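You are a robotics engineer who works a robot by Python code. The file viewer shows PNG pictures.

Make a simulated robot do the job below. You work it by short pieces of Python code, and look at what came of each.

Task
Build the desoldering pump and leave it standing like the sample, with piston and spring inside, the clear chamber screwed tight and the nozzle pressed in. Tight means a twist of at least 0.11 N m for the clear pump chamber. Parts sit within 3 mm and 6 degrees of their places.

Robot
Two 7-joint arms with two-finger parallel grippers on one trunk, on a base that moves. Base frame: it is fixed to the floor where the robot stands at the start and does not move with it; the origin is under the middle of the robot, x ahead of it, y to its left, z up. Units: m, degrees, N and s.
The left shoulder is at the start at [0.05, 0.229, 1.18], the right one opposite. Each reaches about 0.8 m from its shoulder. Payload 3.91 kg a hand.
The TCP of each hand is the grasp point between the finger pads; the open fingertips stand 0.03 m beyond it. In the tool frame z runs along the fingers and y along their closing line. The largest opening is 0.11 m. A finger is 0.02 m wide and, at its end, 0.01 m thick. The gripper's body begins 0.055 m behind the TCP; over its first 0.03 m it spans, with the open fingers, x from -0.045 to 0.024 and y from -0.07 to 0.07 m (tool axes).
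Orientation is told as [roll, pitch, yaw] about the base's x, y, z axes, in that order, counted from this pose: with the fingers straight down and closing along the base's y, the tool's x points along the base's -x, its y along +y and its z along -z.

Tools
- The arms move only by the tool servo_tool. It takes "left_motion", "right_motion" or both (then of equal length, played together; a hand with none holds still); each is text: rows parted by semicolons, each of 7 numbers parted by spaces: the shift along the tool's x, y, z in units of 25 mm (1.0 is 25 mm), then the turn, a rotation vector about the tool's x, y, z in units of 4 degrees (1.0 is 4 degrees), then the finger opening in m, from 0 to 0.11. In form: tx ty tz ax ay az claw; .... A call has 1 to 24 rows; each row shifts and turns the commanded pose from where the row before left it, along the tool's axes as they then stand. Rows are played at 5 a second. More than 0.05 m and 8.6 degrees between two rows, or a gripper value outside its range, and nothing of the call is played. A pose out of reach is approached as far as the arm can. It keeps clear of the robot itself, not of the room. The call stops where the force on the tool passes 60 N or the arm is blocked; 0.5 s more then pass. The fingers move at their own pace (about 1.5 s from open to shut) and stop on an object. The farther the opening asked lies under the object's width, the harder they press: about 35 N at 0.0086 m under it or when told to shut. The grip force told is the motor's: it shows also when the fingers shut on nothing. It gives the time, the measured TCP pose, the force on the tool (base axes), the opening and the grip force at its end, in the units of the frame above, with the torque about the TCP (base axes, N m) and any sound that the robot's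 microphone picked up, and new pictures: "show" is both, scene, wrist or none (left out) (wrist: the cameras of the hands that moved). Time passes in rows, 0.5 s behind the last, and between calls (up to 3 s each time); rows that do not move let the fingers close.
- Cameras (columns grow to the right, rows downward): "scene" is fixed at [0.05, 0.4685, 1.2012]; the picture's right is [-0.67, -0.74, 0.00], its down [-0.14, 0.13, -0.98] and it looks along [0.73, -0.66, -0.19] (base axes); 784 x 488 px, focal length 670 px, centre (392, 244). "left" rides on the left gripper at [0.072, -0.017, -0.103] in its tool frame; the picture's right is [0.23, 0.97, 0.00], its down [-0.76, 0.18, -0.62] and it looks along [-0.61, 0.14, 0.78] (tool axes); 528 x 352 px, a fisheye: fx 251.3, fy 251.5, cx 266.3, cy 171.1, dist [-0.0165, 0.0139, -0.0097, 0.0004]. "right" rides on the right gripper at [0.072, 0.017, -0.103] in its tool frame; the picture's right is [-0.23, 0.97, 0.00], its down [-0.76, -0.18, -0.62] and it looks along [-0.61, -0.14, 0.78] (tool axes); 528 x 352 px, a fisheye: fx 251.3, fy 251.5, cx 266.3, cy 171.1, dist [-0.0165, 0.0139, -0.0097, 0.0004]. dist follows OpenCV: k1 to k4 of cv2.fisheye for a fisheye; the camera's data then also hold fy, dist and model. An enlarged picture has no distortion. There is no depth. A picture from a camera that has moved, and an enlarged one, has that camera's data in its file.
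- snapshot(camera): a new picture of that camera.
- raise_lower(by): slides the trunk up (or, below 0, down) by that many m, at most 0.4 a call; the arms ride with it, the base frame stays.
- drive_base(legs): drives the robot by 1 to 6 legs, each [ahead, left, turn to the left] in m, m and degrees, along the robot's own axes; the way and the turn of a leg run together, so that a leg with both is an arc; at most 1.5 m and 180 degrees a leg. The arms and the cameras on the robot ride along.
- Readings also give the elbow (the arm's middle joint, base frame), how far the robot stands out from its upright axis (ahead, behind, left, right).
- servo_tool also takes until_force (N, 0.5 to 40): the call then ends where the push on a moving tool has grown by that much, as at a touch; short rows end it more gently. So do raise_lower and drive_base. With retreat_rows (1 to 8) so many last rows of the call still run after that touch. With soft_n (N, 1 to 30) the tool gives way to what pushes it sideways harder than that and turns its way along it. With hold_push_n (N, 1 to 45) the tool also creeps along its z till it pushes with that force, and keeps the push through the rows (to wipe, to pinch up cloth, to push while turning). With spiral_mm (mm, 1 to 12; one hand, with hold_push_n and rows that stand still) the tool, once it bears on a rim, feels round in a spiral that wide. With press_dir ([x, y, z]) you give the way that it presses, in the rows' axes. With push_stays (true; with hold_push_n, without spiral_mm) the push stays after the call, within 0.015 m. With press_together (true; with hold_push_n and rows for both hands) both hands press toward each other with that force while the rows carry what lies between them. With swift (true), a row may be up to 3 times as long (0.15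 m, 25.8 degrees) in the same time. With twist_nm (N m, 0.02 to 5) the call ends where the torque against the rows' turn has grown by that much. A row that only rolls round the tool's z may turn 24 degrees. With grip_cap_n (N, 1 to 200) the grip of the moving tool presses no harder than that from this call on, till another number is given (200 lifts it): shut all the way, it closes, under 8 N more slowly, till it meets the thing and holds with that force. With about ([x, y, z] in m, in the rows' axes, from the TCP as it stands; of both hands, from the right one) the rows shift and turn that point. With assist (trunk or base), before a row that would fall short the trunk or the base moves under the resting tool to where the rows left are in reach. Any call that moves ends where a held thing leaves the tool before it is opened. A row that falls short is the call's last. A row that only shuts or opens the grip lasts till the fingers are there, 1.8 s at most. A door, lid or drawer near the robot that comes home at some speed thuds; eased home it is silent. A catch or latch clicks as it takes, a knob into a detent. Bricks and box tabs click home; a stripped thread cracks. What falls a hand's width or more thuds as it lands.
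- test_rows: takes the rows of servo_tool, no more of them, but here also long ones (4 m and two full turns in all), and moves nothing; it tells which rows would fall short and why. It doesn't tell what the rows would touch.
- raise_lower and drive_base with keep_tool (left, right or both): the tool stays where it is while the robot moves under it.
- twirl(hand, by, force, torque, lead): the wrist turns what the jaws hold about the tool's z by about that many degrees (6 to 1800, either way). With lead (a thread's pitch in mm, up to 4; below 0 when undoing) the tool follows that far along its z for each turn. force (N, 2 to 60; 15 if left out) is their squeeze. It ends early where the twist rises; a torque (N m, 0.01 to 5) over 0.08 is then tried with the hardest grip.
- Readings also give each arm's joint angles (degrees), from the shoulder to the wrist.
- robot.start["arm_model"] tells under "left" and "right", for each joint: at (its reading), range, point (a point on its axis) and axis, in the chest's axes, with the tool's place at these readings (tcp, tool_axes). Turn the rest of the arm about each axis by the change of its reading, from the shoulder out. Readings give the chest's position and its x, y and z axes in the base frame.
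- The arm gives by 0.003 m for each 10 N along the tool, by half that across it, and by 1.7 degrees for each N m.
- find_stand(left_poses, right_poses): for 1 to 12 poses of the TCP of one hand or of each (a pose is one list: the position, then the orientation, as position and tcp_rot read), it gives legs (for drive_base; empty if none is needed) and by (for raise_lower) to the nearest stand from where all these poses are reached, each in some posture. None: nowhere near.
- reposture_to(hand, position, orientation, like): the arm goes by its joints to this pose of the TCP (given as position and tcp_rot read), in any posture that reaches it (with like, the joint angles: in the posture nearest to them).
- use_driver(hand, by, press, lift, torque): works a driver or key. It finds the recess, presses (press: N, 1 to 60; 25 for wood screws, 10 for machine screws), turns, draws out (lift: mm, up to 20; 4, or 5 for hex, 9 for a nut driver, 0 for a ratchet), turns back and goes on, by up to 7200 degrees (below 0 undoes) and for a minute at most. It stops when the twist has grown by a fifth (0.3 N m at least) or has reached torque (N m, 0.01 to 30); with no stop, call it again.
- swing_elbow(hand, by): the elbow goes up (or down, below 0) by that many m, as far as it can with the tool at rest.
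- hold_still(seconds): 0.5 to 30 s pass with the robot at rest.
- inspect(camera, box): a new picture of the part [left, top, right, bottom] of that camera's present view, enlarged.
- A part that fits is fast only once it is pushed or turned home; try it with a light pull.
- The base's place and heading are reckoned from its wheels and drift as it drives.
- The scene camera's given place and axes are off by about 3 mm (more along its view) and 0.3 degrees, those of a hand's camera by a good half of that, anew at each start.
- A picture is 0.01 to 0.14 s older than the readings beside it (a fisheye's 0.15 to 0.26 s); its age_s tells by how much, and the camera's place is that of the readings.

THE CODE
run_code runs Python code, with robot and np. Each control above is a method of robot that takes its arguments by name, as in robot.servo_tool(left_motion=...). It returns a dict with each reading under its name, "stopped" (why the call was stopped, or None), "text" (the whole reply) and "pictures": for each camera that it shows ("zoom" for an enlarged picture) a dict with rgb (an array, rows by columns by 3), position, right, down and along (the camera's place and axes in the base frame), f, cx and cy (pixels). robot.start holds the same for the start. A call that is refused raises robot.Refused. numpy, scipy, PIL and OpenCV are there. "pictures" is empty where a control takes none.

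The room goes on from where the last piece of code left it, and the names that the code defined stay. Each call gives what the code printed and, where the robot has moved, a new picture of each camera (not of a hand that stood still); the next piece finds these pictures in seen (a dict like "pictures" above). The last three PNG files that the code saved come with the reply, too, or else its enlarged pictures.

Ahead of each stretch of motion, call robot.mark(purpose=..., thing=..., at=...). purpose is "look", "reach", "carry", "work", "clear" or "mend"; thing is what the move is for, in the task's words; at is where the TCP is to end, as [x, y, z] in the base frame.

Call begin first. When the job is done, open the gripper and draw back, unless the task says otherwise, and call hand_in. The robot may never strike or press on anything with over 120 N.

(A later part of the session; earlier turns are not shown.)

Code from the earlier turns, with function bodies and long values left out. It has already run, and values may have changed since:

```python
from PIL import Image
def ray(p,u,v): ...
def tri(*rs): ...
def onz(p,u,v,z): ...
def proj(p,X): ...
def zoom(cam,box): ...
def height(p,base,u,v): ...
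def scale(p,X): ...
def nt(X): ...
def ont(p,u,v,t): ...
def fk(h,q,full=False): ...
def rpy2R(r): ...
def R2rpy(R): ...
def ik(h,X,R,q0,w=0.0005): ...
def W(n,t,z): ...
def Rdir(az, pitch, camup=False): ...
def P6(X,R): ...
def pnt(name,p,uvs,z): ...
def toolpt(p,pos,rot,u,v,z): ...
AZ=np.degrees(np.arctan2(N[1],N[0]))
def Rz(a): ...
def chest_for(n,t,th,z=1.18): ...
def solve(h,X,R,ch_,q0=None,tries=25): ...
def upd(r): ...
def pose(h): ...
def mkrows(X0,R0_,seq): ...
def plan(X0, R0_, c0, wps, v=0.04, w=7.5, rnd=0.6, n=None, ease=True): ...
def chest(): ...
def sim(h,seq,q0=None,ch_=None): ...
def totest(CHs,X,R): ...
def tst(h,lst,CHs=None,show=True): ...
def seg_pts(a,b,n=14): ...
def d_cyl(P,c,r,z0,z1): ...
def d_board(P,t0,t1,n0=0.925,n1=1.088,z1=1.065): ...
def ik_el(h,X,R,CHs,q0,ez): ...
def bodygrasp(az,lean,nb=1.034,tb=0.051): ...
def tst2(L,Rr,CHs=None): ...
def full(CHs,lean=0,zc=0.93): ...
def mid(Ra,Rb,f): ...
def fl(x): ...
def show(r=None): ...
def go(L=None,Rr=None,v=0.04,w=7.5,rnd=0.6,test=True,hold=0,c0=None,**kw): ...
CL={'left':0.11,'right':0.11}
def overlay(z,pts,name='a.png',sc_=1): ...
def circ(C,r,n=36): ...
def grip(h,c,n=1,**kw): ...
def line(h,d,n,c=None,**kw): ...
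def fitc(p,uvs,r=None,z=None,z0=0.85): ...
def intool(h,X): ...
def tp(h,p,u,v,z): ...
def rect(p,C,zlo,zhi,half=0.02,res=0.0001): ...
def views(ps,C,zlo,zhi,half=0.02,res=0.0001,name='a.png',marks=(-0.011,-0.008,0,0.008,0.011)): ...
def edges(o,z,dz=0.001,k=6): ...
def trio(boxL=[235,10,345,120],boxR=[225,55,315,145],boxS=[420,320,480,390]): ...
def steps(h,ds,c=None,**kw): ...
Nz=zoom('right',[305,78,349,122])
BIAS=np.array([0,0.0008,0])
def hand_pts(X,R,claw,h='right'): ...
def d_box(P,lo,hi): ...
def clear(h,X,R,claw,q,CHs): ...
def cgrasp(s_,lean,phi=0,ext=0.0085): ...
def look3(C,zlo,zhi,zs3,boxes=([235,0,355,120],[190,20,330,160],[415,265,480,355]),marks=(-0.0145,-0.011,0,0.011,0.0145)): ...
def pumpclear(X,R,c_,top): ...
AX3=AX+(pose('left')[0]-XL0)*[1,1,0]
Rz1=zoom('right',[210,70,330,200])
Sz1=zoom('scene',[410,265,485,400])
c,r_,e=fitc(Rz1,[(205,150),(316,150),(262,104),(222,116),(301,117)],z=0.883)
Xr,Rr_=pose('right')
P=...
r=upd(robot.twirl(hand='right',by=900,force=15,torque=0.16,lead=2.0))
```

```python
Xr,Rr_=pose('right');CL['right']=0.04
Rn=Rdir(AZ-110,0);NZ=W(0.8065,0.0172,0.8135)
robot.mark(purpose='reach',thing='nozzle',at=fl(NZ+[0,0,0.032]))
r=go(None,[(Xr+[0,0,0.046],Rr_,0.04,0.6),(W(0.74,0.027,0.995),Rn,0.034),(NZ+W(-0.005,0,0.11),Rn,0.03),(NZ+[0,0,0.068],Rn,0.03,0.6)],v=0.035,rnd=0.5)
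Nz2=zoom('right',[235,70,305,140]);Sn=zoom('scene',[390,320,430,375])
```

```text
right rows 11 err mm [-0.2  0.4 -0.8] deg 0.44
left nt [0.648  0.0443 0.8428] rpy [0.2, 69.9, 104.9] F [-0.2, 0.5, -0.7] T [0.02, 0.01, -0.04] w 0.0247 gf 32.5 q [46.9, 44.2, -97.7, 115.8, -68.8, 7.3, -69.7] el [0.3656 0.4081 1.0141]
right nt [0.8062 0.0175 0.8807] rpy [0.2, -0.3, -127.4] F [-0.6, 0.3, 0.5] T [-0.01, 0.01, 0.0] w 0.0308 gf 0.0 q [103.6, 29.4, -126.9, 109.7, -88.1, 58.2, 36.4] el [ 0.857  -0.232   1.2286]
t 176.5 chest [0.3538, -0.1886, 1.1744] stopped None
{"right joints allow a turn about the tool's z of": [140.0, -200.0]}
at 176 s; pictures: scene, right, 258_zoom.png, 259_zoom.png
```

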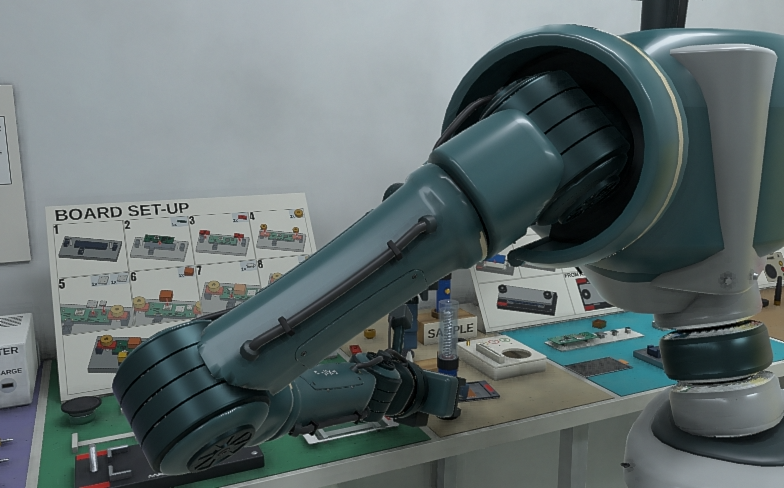

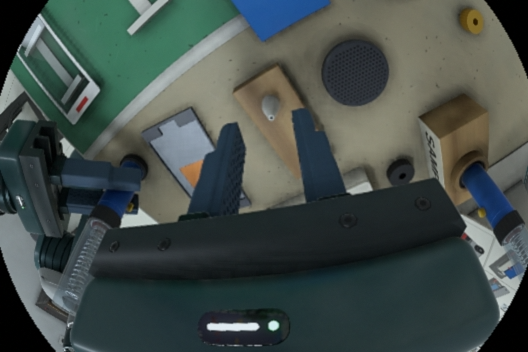

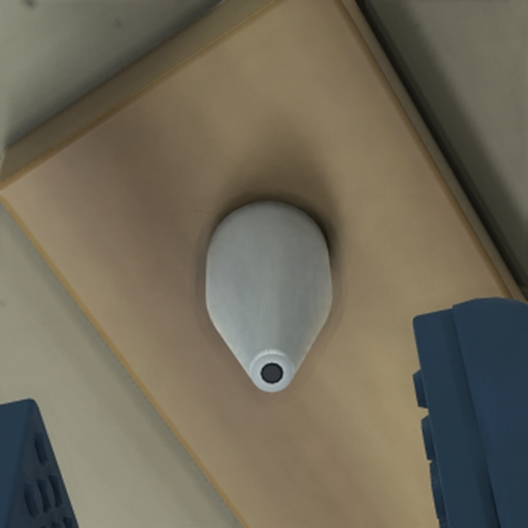

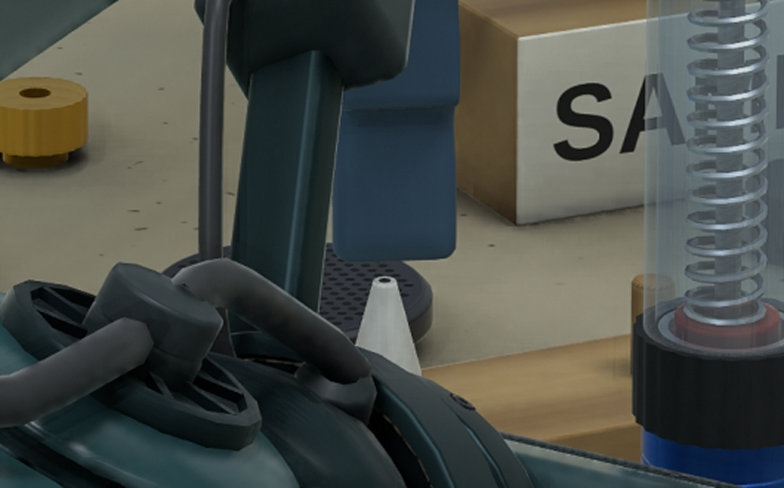

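```python
X,e=tri(ray(Nz2,272,373),ray(Sn,385,281));print('tip',nt(X),e,intool('right',X)-BIAS)
X2,e=tri(ray(Nz2,272,373),ray(Nz,286,347));print('tip2',nt(X2),e,intool('right',X2)-BIAS)
c,r_,e=fitc(Nz2,[(208,255),(328,255),(268,201),(226,217),(310,217)],z=0.8135);print('base',nt(c),r_,e,intool('right',c)-BIAS)
overlay(Nz2,[(circ([*X[:2],0.8135],0.0065),(255,0,0)),(circ([*X[:2],0.8225],0.0065),(0,255,0))])
```

```text
tip [0.8088 0.0166 0.8369] [0.00021610516708975928, 0.00021610516708987296] [0.0003 0.0018 0.0438]
tip2 [0.8081 0.0173 0.8365] [0.0008987366907312243, 0.0008987366907312876] [0.0007 0.0009 0.0442]
base [0.8094 0.0177 0.8135] 0.0061732633940983425 3.72244493954477e-05 [0.0016 0.002  0.0672]
at 176 s; pictures: a.png
```

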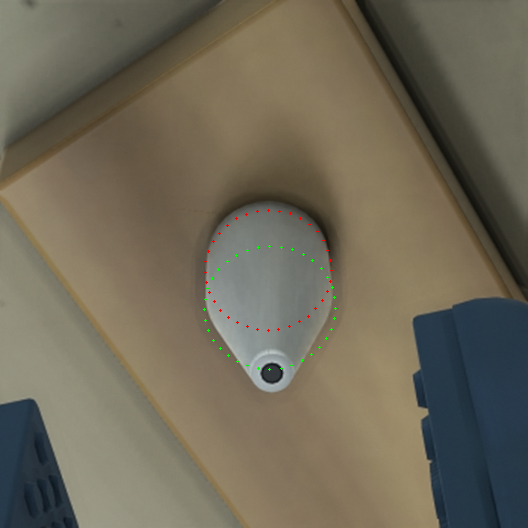

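```python
Xr,Rr_=pose('right');d=Rr_@np.array([0.0004,0.0018,0]);d[2]=0
robot.mark(purpose='reach',thing='nozzle',at=fl(Xr+d-[0,0,0.0368]))
r=steps('right',[d+[0,0,-0.007]]+[[0,0,-0.005]]*5+[[0,0,-0.003],[0,0,-0.0018]],c=0.024,until_force=6)
Nz3=zoom('right',[230,85,310,175])
```

```text
moved mm [  2.9   0.3 -37.1]
left nt [0.648  0.0444 0.8427] rpy [0.0, 69.9, 104.4] F [0.4, 0.7, 0.7] T [0.01, 0.0, 0.02] w 0.0247 gf 32.2 q [47.0, 44.2, -97.7, 115.8, -68.8, 7.3, -69.7] el [0.3656 0.4081 1.0141]
right nt [0.8091 0.0178 0.8436] rpy [0.2, -0.3, -127.4] F [-0.4, 0.8, -0.6] T [0.02, 0.01, 0.02] w 0.0236 gf 0.0 q [96.8, 29.6, -125.6, 106.7, -93.7, 57.8, 36.8] el [ 0.859  -0.2303  1.1955]
t 178.5 chest [0.3537, -0.1884, 1.1743] stopped None
{"right joints allow a turn about the tool's z of": [130.0, -200.0]}
at 178 s; pictures: scene, right, 262_zoom.png
```

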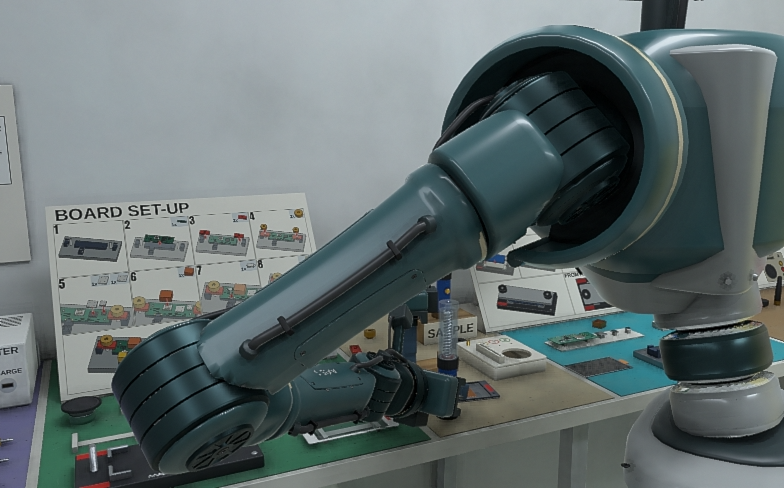

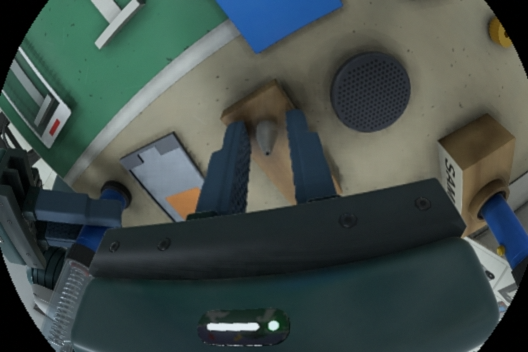

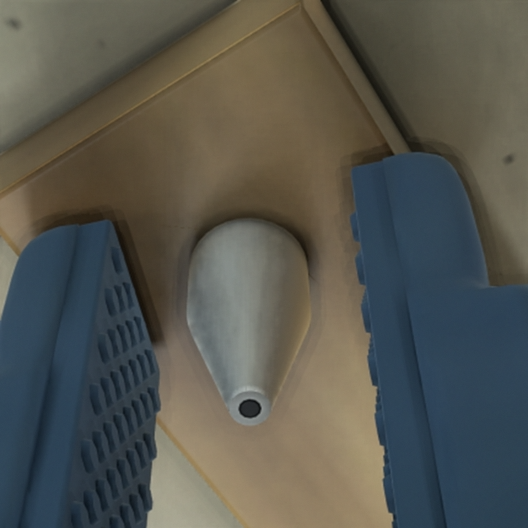

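```python
c,r_,e=fitc(Nz3,[(191,268),(307,268),(249,218),(208,234),(290,234)],r=0.00625,z0=0.812);print('base',nt(c),e,intool('right',c)-BIAS)
print('tip',tp('right',Nz3,250,409,0.0067)-BIAS, tri(ray(Nz3,250,409),ray(Nz2,272,373)))
r=grip('right',0.0,1,grip_cap_n=40)
Nz4=zoom('right',[230,85,310,175])
```

```text
base [0.8072 0.0167 0.8135] 5.5215737055754055e-05 [-0.0016 -0.0023  0.0301]
tip [-0.0034 -0.0027  0.0067] (array([ 0.7835, -0.2164,  0.8527]), [0.0005667224480851247, 0.0005667224480851743])
left nt [0.648  0.0444 0.8427] rpy [-0.1, 69.9, 104.4] F [0.0, 1.3, 0.7] T [0.02, 0.0, 0.0] w 0.0247 gf 32.2 q [47.0, 44.2, -97.7, 115.8, -68.8, 7.3, -69.7] el [0.3656 0.4081 1.0141]
right nt [0.8091 0.0178 0.8436] rpy [0.2, -0.3, -127.4] F [0.2, -0.2, 0.9] T [0.02, 0.02, 0.0] w 0.0114 gf 34.9 q [96.8, 29.6, -125.6, 106.7, -93.7, 57.8, 36.8] el [ 0.859  -0.2303  1.1955]
t 179.1 chest [0.3537, -0.1884, 1.1743] stopped None
{'left_mean force': [-0.1, 0.1, -0.32], 'right_mean force': [-0.07, 0.25, -0.36], "right joints allow a turn about the tool's z of": [130.0, -200.0]}
at 179 s; pictures: scene, right, 265_zoom.png
```

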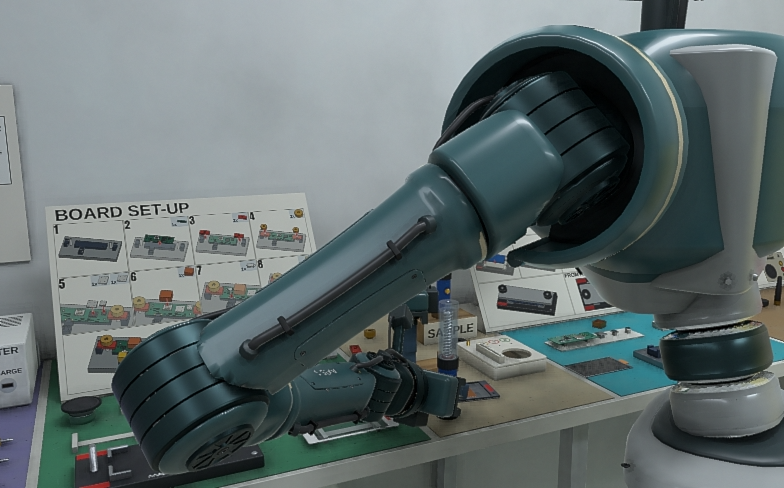

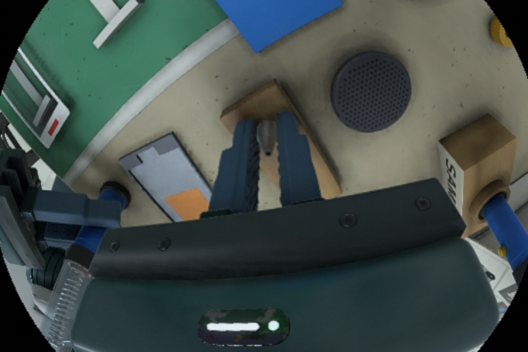

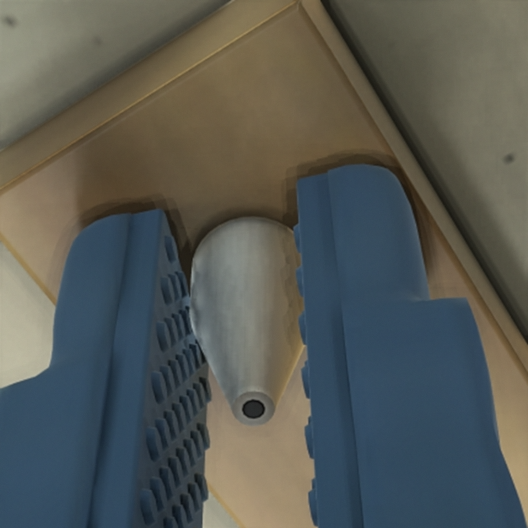

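```python
Rs0=rpy2R(robot.start['right_tcp_rot']);p0=robot.start['pictures']['right']
def toolcam(p): 
    q=dict(p);q.update(position=np.array([0.072,0.017,-0.103]),right=Rs0.T@p0['right'],down=Rs0.T@p0['down'],along=Rs0.T@p0['along']);return q
tc=toolcam(Nz4)
a=onz(tc,163,210,0.03);b=onz(tc,298,178,0.03);print('pads',a,b,(a+b)/2)
for zt in(0.0055,0.007): print('tip',onz(tc,254,409,zt))
c,r_,e=fitc(tc,[(193,266),(251,216),(211,232),(291,230)],z=0.0315);print(c,r_,e)
Xr,Rr_=pose('right')
nz_t=np.array([-0.0015,0,0.042])
AX4=W(0.653,0.036,0)
Xn=AX4+[0,0,0.9595+0.008]-Rn@nz_t
wr=[(Xr+[0,0,0.022],Rr_,0,0.3),(W(0.79,0.02,0.97),Rn,0),(Xn+W(0.045,-0.005,0.014),Rn,0),(Xn,Rn,0,0.5)]
robot.mark(purpose='carry',thing='nozzle',at=fl(Xn-[0,0,0.018]))
r=go(None,wr,v=0.035,rnd=0.5)
def look2(C,zlo,zhi,marks=(-0.013,-0.004,0,0.004,0.013)):
    ps=[zoom('right',[235,80,305,160]),zoom('scene',[428,268,468,318])]
    o=views(ps,C,zlo,zhi,half=0.02,res=0.00007,marks=marks);return ps,o
ps,o=look2(AX4,0.935,0.995);Image.fromarray(ps[0]['rgb']).save('b.png')
```

```text
pads [ 0.0083 -0.0062  0.03  ] [0.0087 0.0082 0.03  ] [0.0085 0.001  0.03  ]
tip [-0.0017  0.0011  0.0055]
tip [-0.0027  0.0008  0.007 ]
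[-0.0014  0.0011  0.0315] 0.006350446012160809 6.041686263206104e-05
right rows 13 err mm [-0.8 -3.9  1. ] deg 0.27
left nt [0.6479 0.0444 0.8427] rpy [0.0, 69.9, 104.4] F [0.0, 0.1, -0.2] T [0.0, 0.04, 0.02] w 0.0247 gf 32.0 q [45.7, 44.1, -96.7, 115.2, -68.5, 8.0, -70.8] el [0.3624 0.4053 1.0117]
right nt [0.6539 0.0334 1.0105] rpy [-0.2, 0.1, -127.0] F [0.4, 0.3, -0.3] T [0.03, -0.01, -0.01] w 0.0111 gf 35.5 q [116.3, 19.8, -107.9, 128.6, -74.9, 68.5, 62.2] el [ 0.8277 -0.187   1.3049]
t 181.9 chest [0.3526, -0.189, 1.1786] stopped None
{"right joints allow a turn about the tool's z of": [170.0, -230.0]}
right dir (n,t) [-0.8232  0.5678]
right dir (n,t) [-0.4976 -0.8674]
at 182 s; pictures: scene, right, a.png, b.png
```

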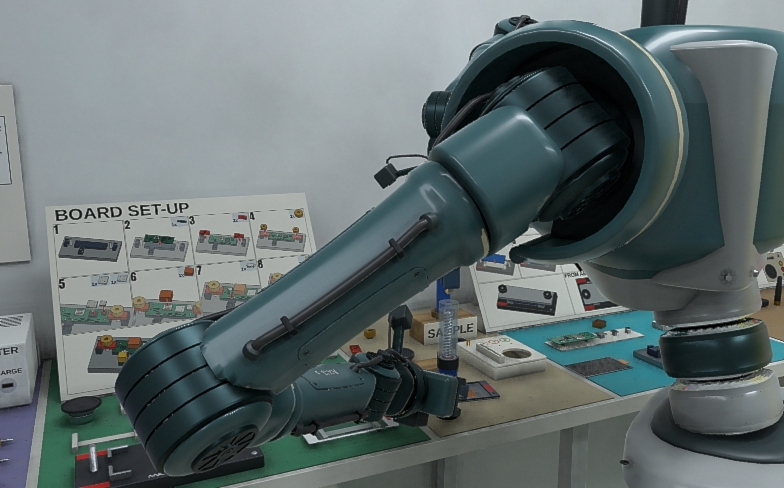

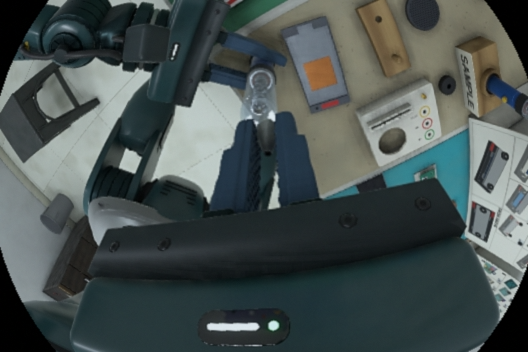

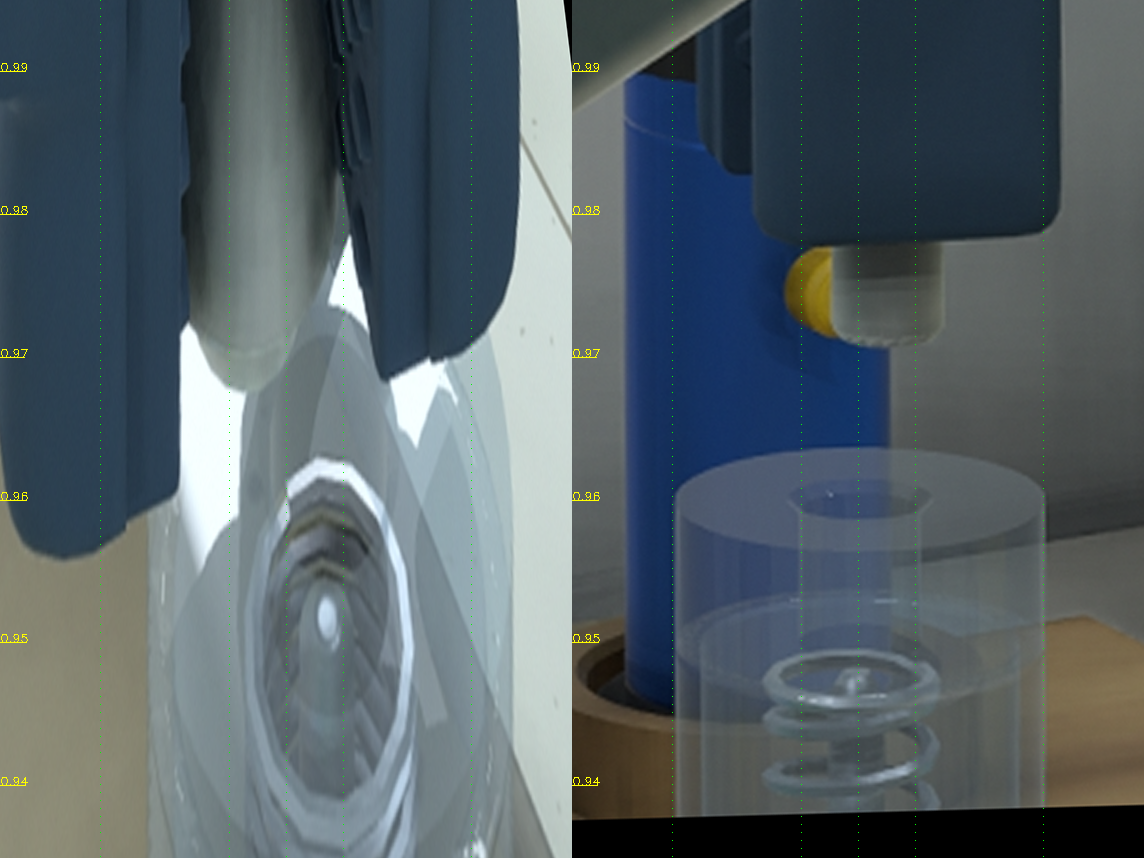

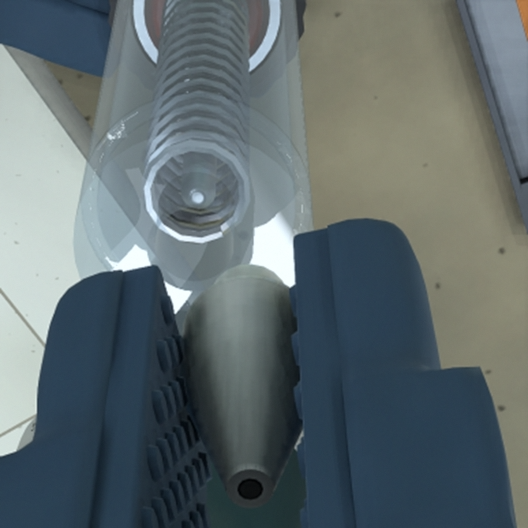

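```python
r=steps('right',[W(-0.0022,0.0025,-0.003),W(-0.0014,0.0017,-0.003),W(0,0,-0.003)])
ps,o=look2(AX4,0.935,0.995);Image.fromarray(ps[0]['rgb']).save('b.png')
```

```text
moved mm [ -4.5   6.2 -10.1]
left nt [0.648  0.0444 0.8427] rpy [0.0, 69.9, 104.5] F [0.3, 0.8, -0.6] T [0.01, 0.02, 0.02] w 0.0247 gf 33.0 q [45.7, 44.1, -96.7, 115.2, -68.5, 7.9, -70.8] el [0.3624 0.4053 1.0117]
right nt [0.6494 0.0397 1.0004] rpy [-0.2, 0.0, -127.0] F [-0.7, -0.1, -0.6] T [0.03, -0.01, -0.01] w 0.0111 gf 35.4 q [115.0, 17.9, -108.8, 127.8, -76.5, 67.6, 63.5] el [ 0.831  -0.1752  1.3003]
t 182.8 chest [0.3527, -0.1891, 1.1786] stopped None
{"right joints allow a turn about the tool's z of": [160.0, -230.0]}
right dir (n,t) [-0.8649  0.5019]
right dir (n,t) [-0.4976 -0.8674]
at 183 s; pictures: scene, right, a.png, b.png
```

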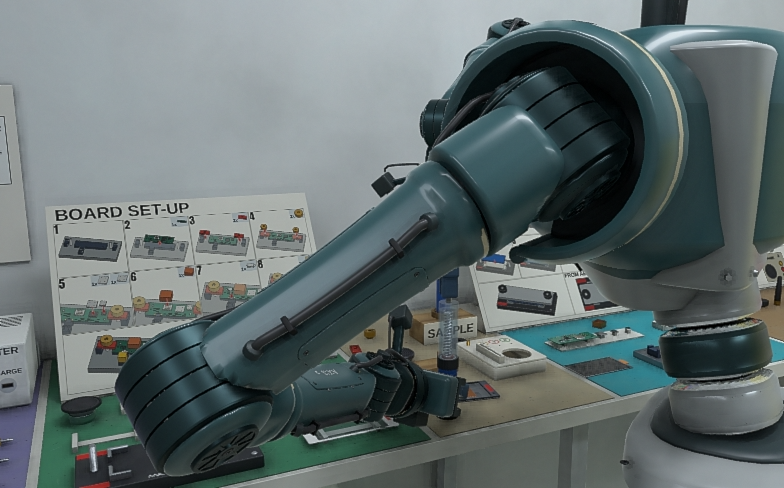

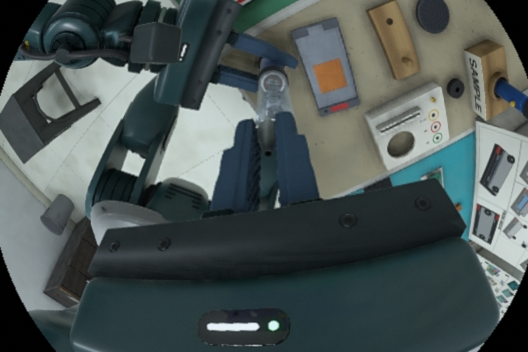

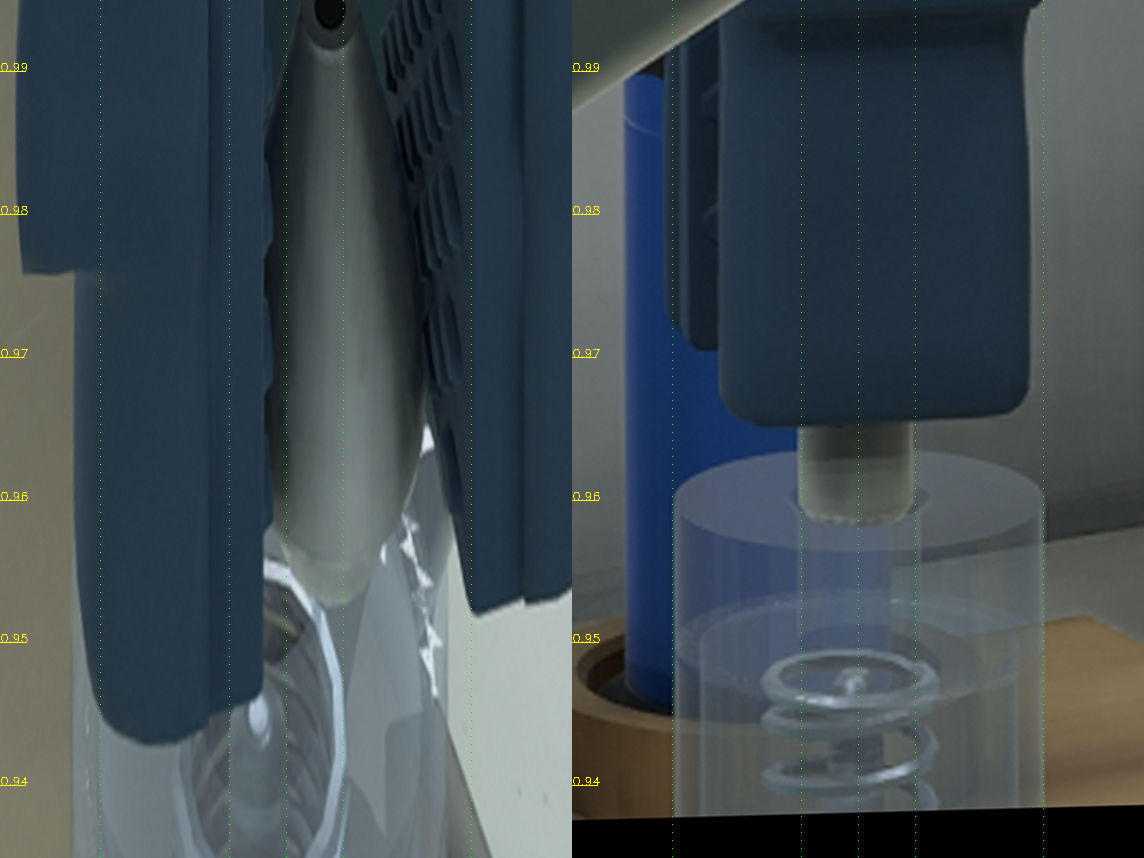

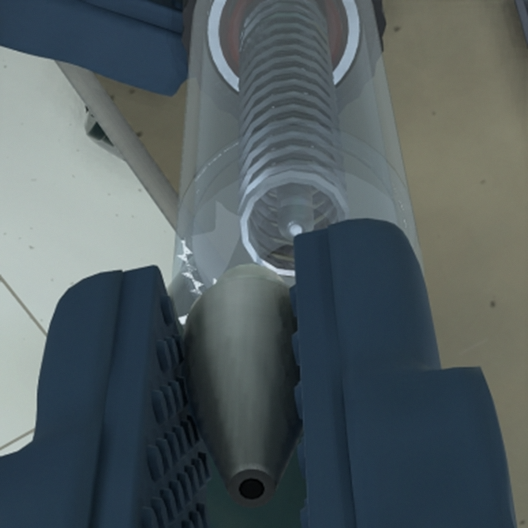

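```python
ps,o=look2(AX4,0.935,0.995);Image.fromarray(ps[0]['rgb']).save('b.png')
for a in o: print(edges(a,0.943),edges(a,0.963))
```

```text
right dir (n,t) [-0.8649  0.5019]
right dir (n,t) [-0.4976 -0.8674]
[(-14.85, 9), (-1.13, 10), (3.42, 30), (4.19, 21), (6.99, 8), (11.89, 14)] [(-14.85, 17), (0.27, 7), (9.51, 21), (10.42, 16), (10.77, 9), (12.03, 8)]
[(-12.82, 12), (-12.4, 5), (-11.0, 6), (1.81, 7), (12.73, 6), (13.08, 8)] [(-16.18, 10), (-4.21, 16), (-3.86, 7), (-3.23, 3), (3.14, 4), (3.63, 10)]
at 183 s; pictures: a.png, b.png
```

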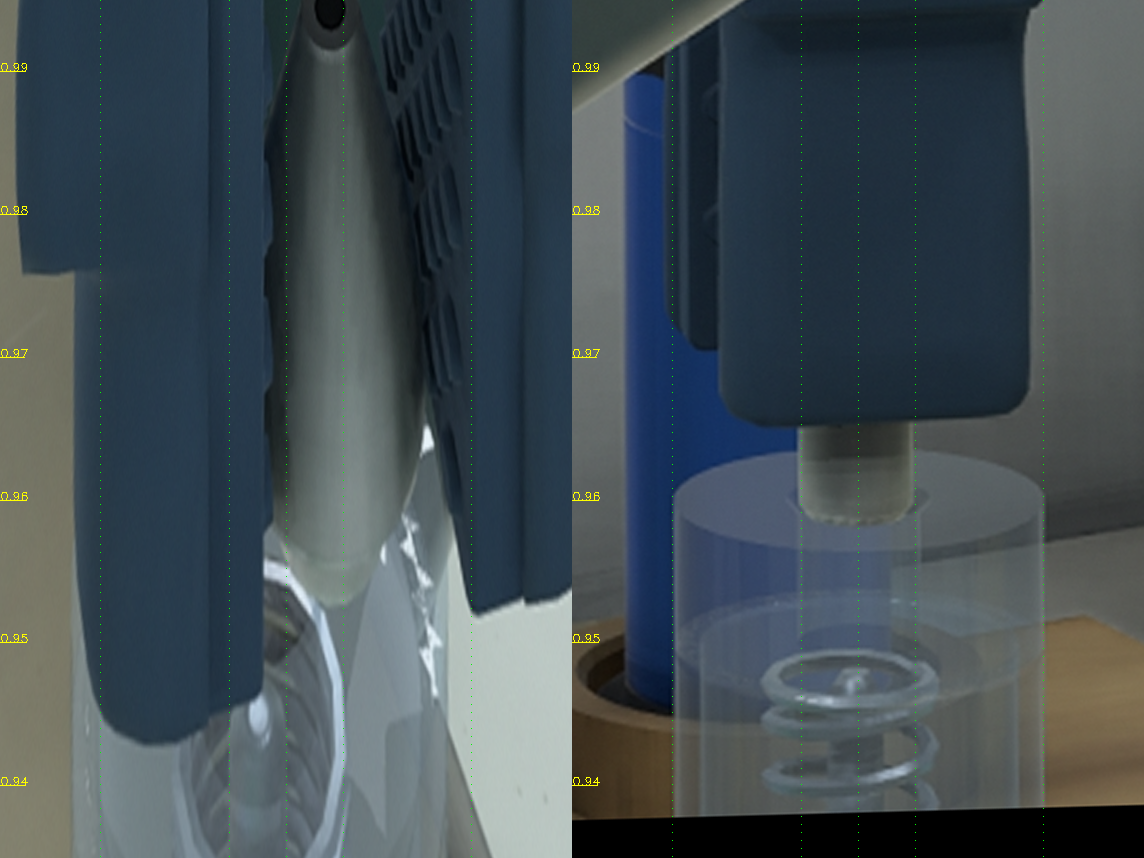

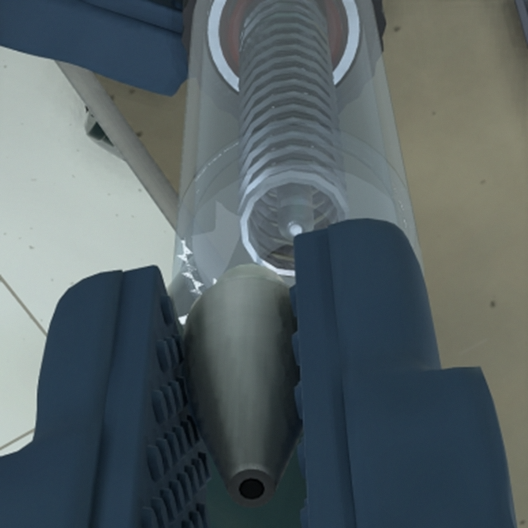

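```python
r=steps('right',[W(0.0021,-0.00135,0.0003),W(0.0019,-0.0012,0.0),W(0,0,0)])
```

```text
moved mm [ 3.5 -2.7  0.5]
left nt [0.6479 0.0444 0.8427] rpy [0.1, 70.0, 104.7] F [0.4, -0.5, -1.0] T [0.04, 0.01, 0.02] w 0.0247 gf 32.3 q [45.6, 44.1, -96.5, 115.2, -68.5, 8.0, -70.9] el [0.3638 0.4054 1.012 ]
right nt [0.6528 0.037  1.0009] rpy [-0.2, 0.0, -127.0] F [0.5, -0.4, -0.3] T [0.0, 0.01, 0.01] w 0.0111 gf 34.9 q [115.1, 18.8, -109.0, 128.0, -76.6, 67.7, 62.7] el [ 0.8257 -0.1789  1.3006]
t 183.5 chest [0.3527, -0.1891, 1.1786] stopped None
{"right joints allow a turn about the tool's z of": [170.0, -230.0]}
at 184 s; pictures: scene, right
```

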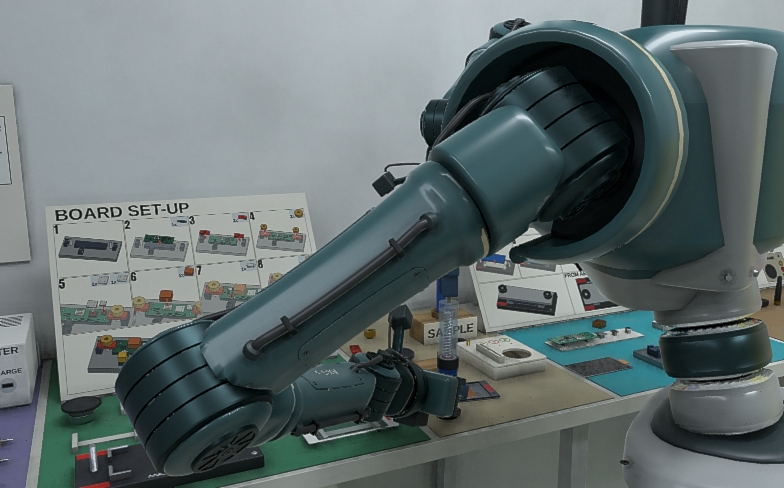

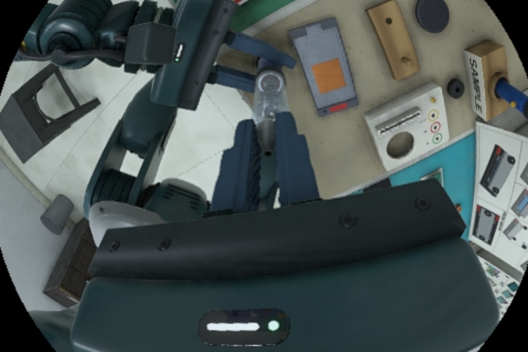

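```python
ps,o=look2(AX4,0.935,0.995);Image.fromarray(ps[0]['rgb']).save('b.png')
for a in o: print(edges(a,0.943),edges(a,0.963))
```

```text
right dir (n,t) [-0.8396  0.5432]
right dir (n,t) [-0.4976 -0.8674]
[(-17.23, 8), (-9.46, 10), (-2.53, 10), (2.09, 24), (2.86, 25), (10.14, 20)] [(-19.05, 17), (-3.72, 7), (5.45, 7), (6.85, 17), (8.11, 8), (19.03, 62)]
[(-12.75, 14), (-12.4, 6), (-11.0, 7), (1.88, 4), (11.33, 4), (13.15, 6)] [(-16.18, 10), (-15.48, 3), (-3.93, 13), (-3.51, 5), (-2.88, 4), (3.84, 6)]
at 184 s; pictures: a.png, b.png
```

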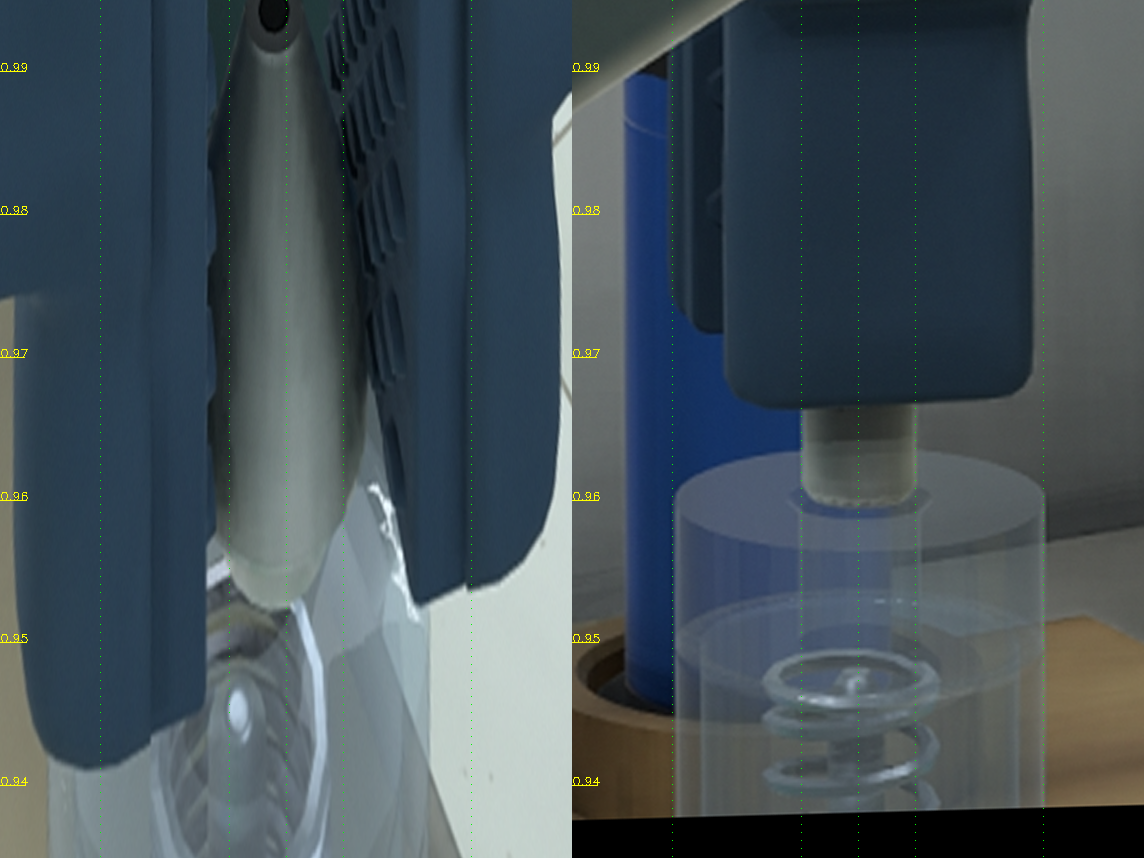

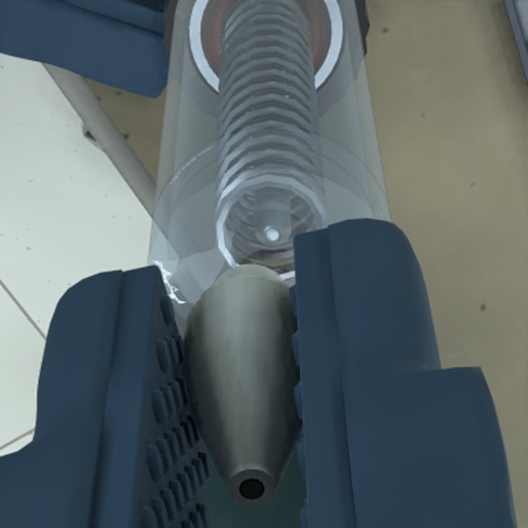

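```python
robot.mark(purpose='work',thing='nozzle',at=fl(pose('right')[0]-[0,0,0.011]))
r=steps('right',[W(0.0022,-0.0014,0.0),W(0,0,0)]+[W(0,0,-0.0012)]*10,until_force=6)
```

```text
moved mm [ 2.1 -1.3 -1.4]
left nt [0.6479 0.0444 0.8427] rpy [0.0, 70.0, 104.6] F [0.0, -1.0, 0.0] T [0.01, -0.01, 0.03] w 0.0246 gf 32.4 q [45.9, 44.1, -96.9, 115.3, -68.6, 7.8, -70.6] el [0.3656 0.4052 1.0124]
right nt [0.6549 0.0356 0.9995] rpy [-0.2, 0.1, -127.0] F [0.8, 0.2, 1.3] T [-0.01, -0.01, -0.02] w 0.0111 gf 35.1 q [115.7, 19.0, -109.7, 128.1, -76.4, 67.1, 62.3] el [ 0.8292 -0.1798  1.3006]
t 185.3 chest [0.3526, -0.1891, 1.1781] stopped stopped in row 7 (right hand): the force on the tool changed by as much as was asked; the commanded pose now lies on the row's line, as far along as the tool got
{"right joints allow a turn about the tool's z of": [170.0, -230.0], 'stopped in row 7 (right hand)': "the force on the tool changed by as much as was asked; the commanded pose now lies on the row's line, as far along as the tool got"}
at 185 s; pictures: scene
```

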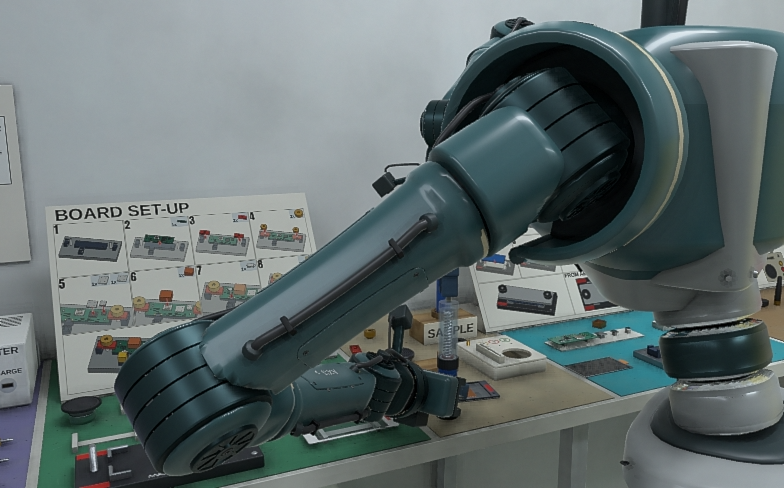

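```python
ps,o=look2(AX4,0.935,0.995);Image.fromarray(ps[0]['rgb']).save('b.png')
for a in o: print(edges(a,0.943),edges(a,0.963))
```

```text
right dir (n,t) [-0.8211  0.5708]
right dir (n,t) [-0.4976 -0.8674]
[(-19.26, 5), (-6.31, 7), (-5.47, 6), (4.47, 6), (4.82, 9), (11.75, 16)] [(-7.78, 6), (-5.96, 5), (2.51, 13), (4.75, 21), (10.07, 5), (15.88, 36)]
[(-12.89, 12), (-12.4, 5), (-11.0, 6), (1.81, 7), (11.26, 5), (13.01, 9)] [(-16.18, 10), (-15.48, 3), (-4.21, 16), (-3.79, 5), (-2.88, 3), (3.63, 6)]
at 185 s; pictures: a.png, b.png
```

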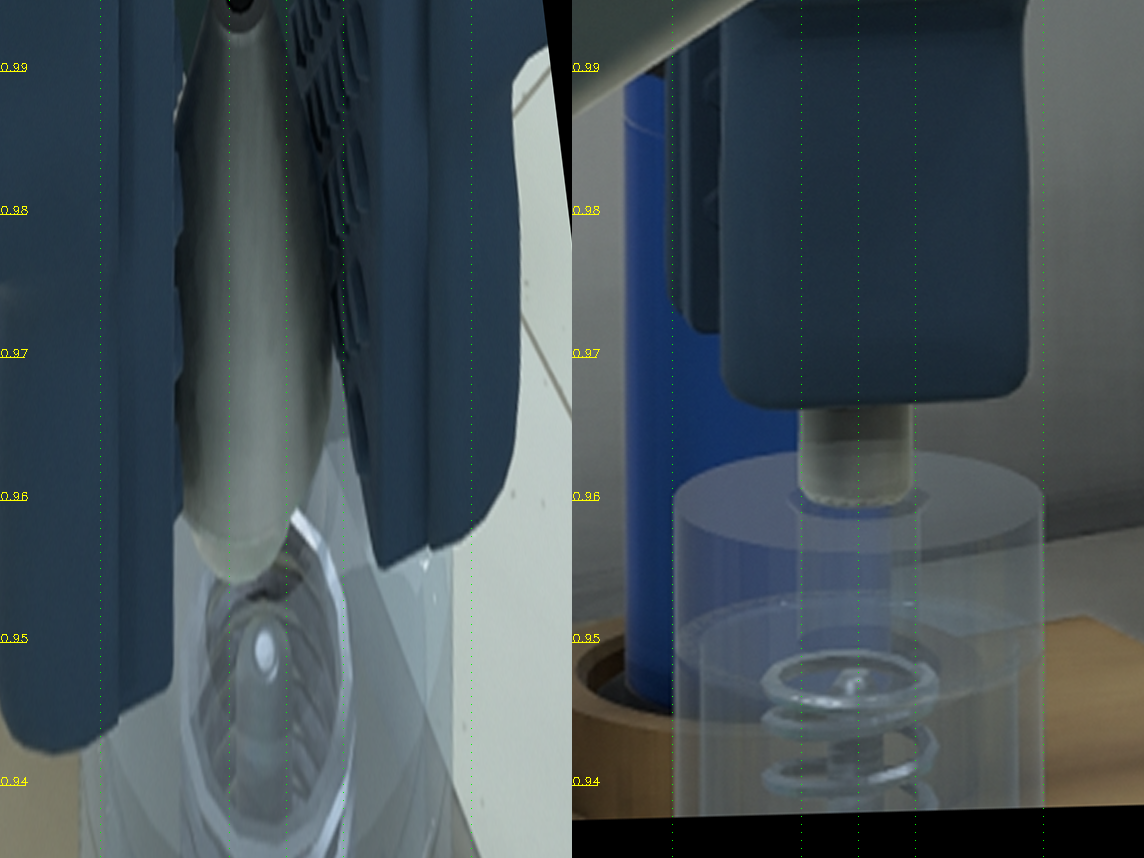

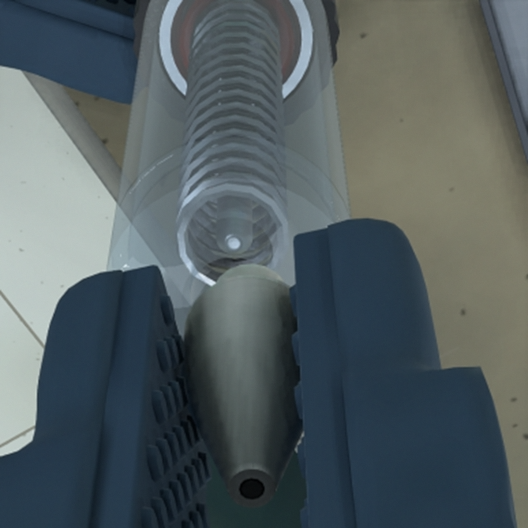

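```python
r=steps('right',[W(-0.0005,0.00037,0.0)]*3+[W(0,0,0)]*5,hold_push_n=3)
ps,o=look2(AX4,0.935,0.995);Image.fromarray(ps[0]['rgb']).save('b.png')
```

```text
moved mm [-1.2  0.6  0.2]
left nt [0.6475 0.0452 0.8433] rpy [0.1, 69.9, 104.7] F [0.7, 1.5, -2.4] T [-0.09, -0.03, -0.03] w 0.0246 gf 32.0 q [45.3, 44.1, -96.3, 115.3, -68.4, 8.1, -71.1] el [0.3614 0.4046 1.0104]
right nt [0.6537 0.0362 0.9997] rpy [-0.2, 0.0, -127.0] F [-0.1, -1.0, 2.7] T [-0.03, -0.01, 0.0] w 0.0111 gf 34.9 q [115.5, 18.7, -109.7, 128.0, -76.5, 67.1, 62.6] el [ 0.8274 -0.1803  1.3025]
t 187.2 chest [0.3526, -0.1891, 1.1781] stopped None
{'left_mean force': [0.33, 1.2, -1.4], 'right_mean force': [0.05, -0.69, 2.41], "right joints allow a turn about the tool's z of": [170.0, -230.0]}
right dir (n,t) [-0.8293  0.5589]
right dir (n,t) [-0.4976 -0.8674]
at 187 s; pictures: scene, a.png, b.png
```

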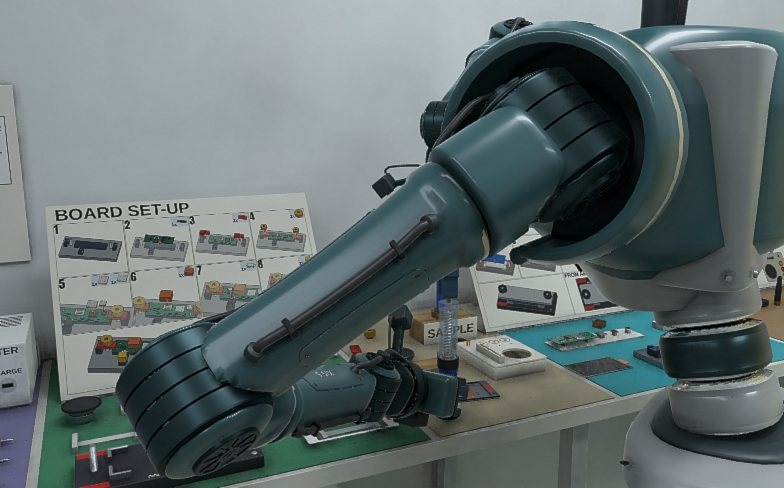

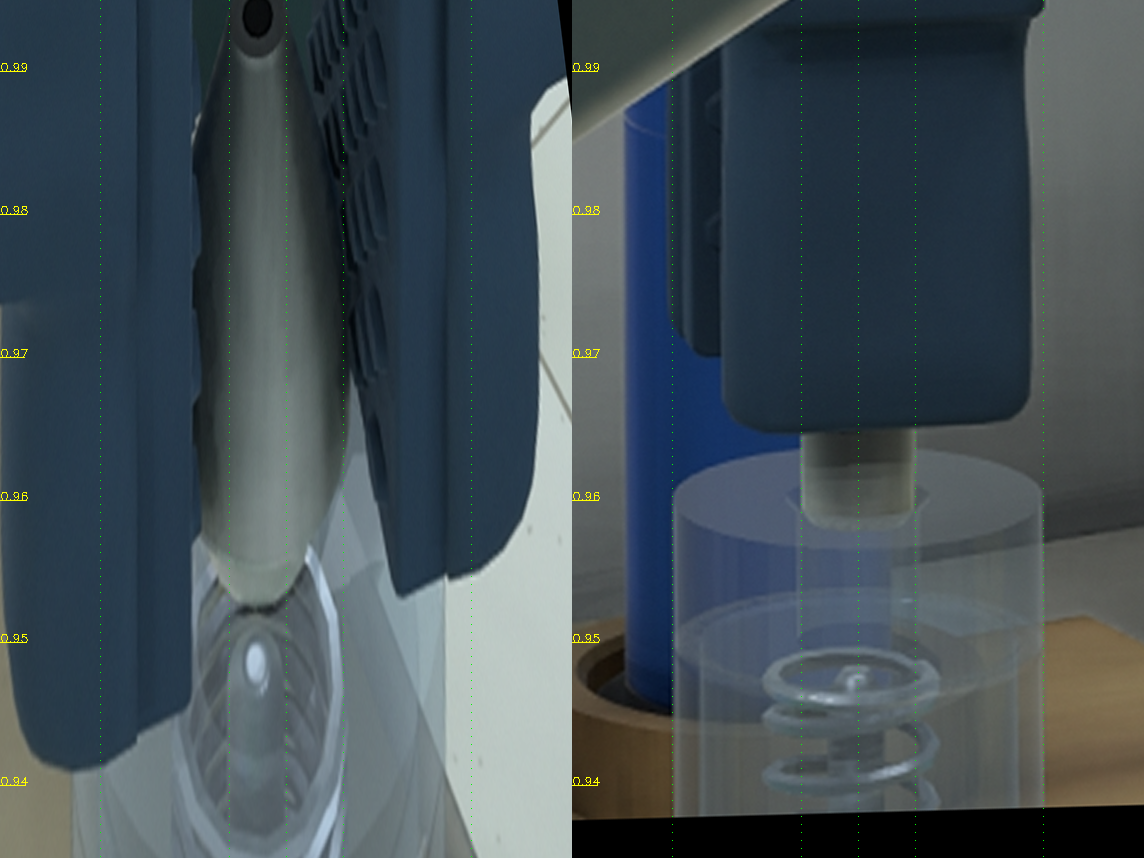

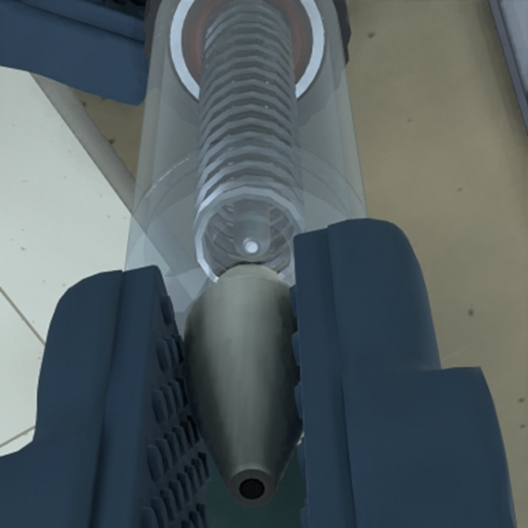

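```python
r=steps('right',[W(0,0,0)]*10,hold_push_n=18)
ps,o=look2(AX4,0.935,0.995);Image.fromarray(ps[0]['rgb']).save('b.png')
```

```text
moved mm [ 1.1  0.6 -7.8]
left nt [0.6474 0.0453 0.8431] rpy [0.2, 70.2, 104.9] F [2.3, 3.6, -5.7] T [-0.26, -0.01, 0.03] w 0.0246 gf 32.7 q [44.4, 44.2, -95.3, 115.1, -68.0, 8.6, -71.8] el [0.3596 0.4009 1.0097]
right nt [0.6547 0.0368 0.9919] rpy [-0.2, 0.1, -127.1] F [-0.9, -2.1, 19.3] T [-0.12, 0.08, -0.01] w 0.0111 gf 34.5 q [114.6, 18.3, -110.5, 128.0, -77.9, 66.4, 63.2] el [ 0.8321 -0.1758  1.294 ]
t 189.4 chest [0.3521, -0.1892, 1.1782] stopped None
{'left_mean force': [0.65, 2.79, -3.99], 'right_mean force': [-0.56, -2.58, 13.23], "right joints allow a turn about the tool's z of": [170.0, -230.0], 'heard': 'snap'}
right dir (n,t) [-0.8394  0.5435]
right dir (n,t) [-0.4976 -0.8674]
at 189 s; pictures: scene, right, a.png, b.png
```

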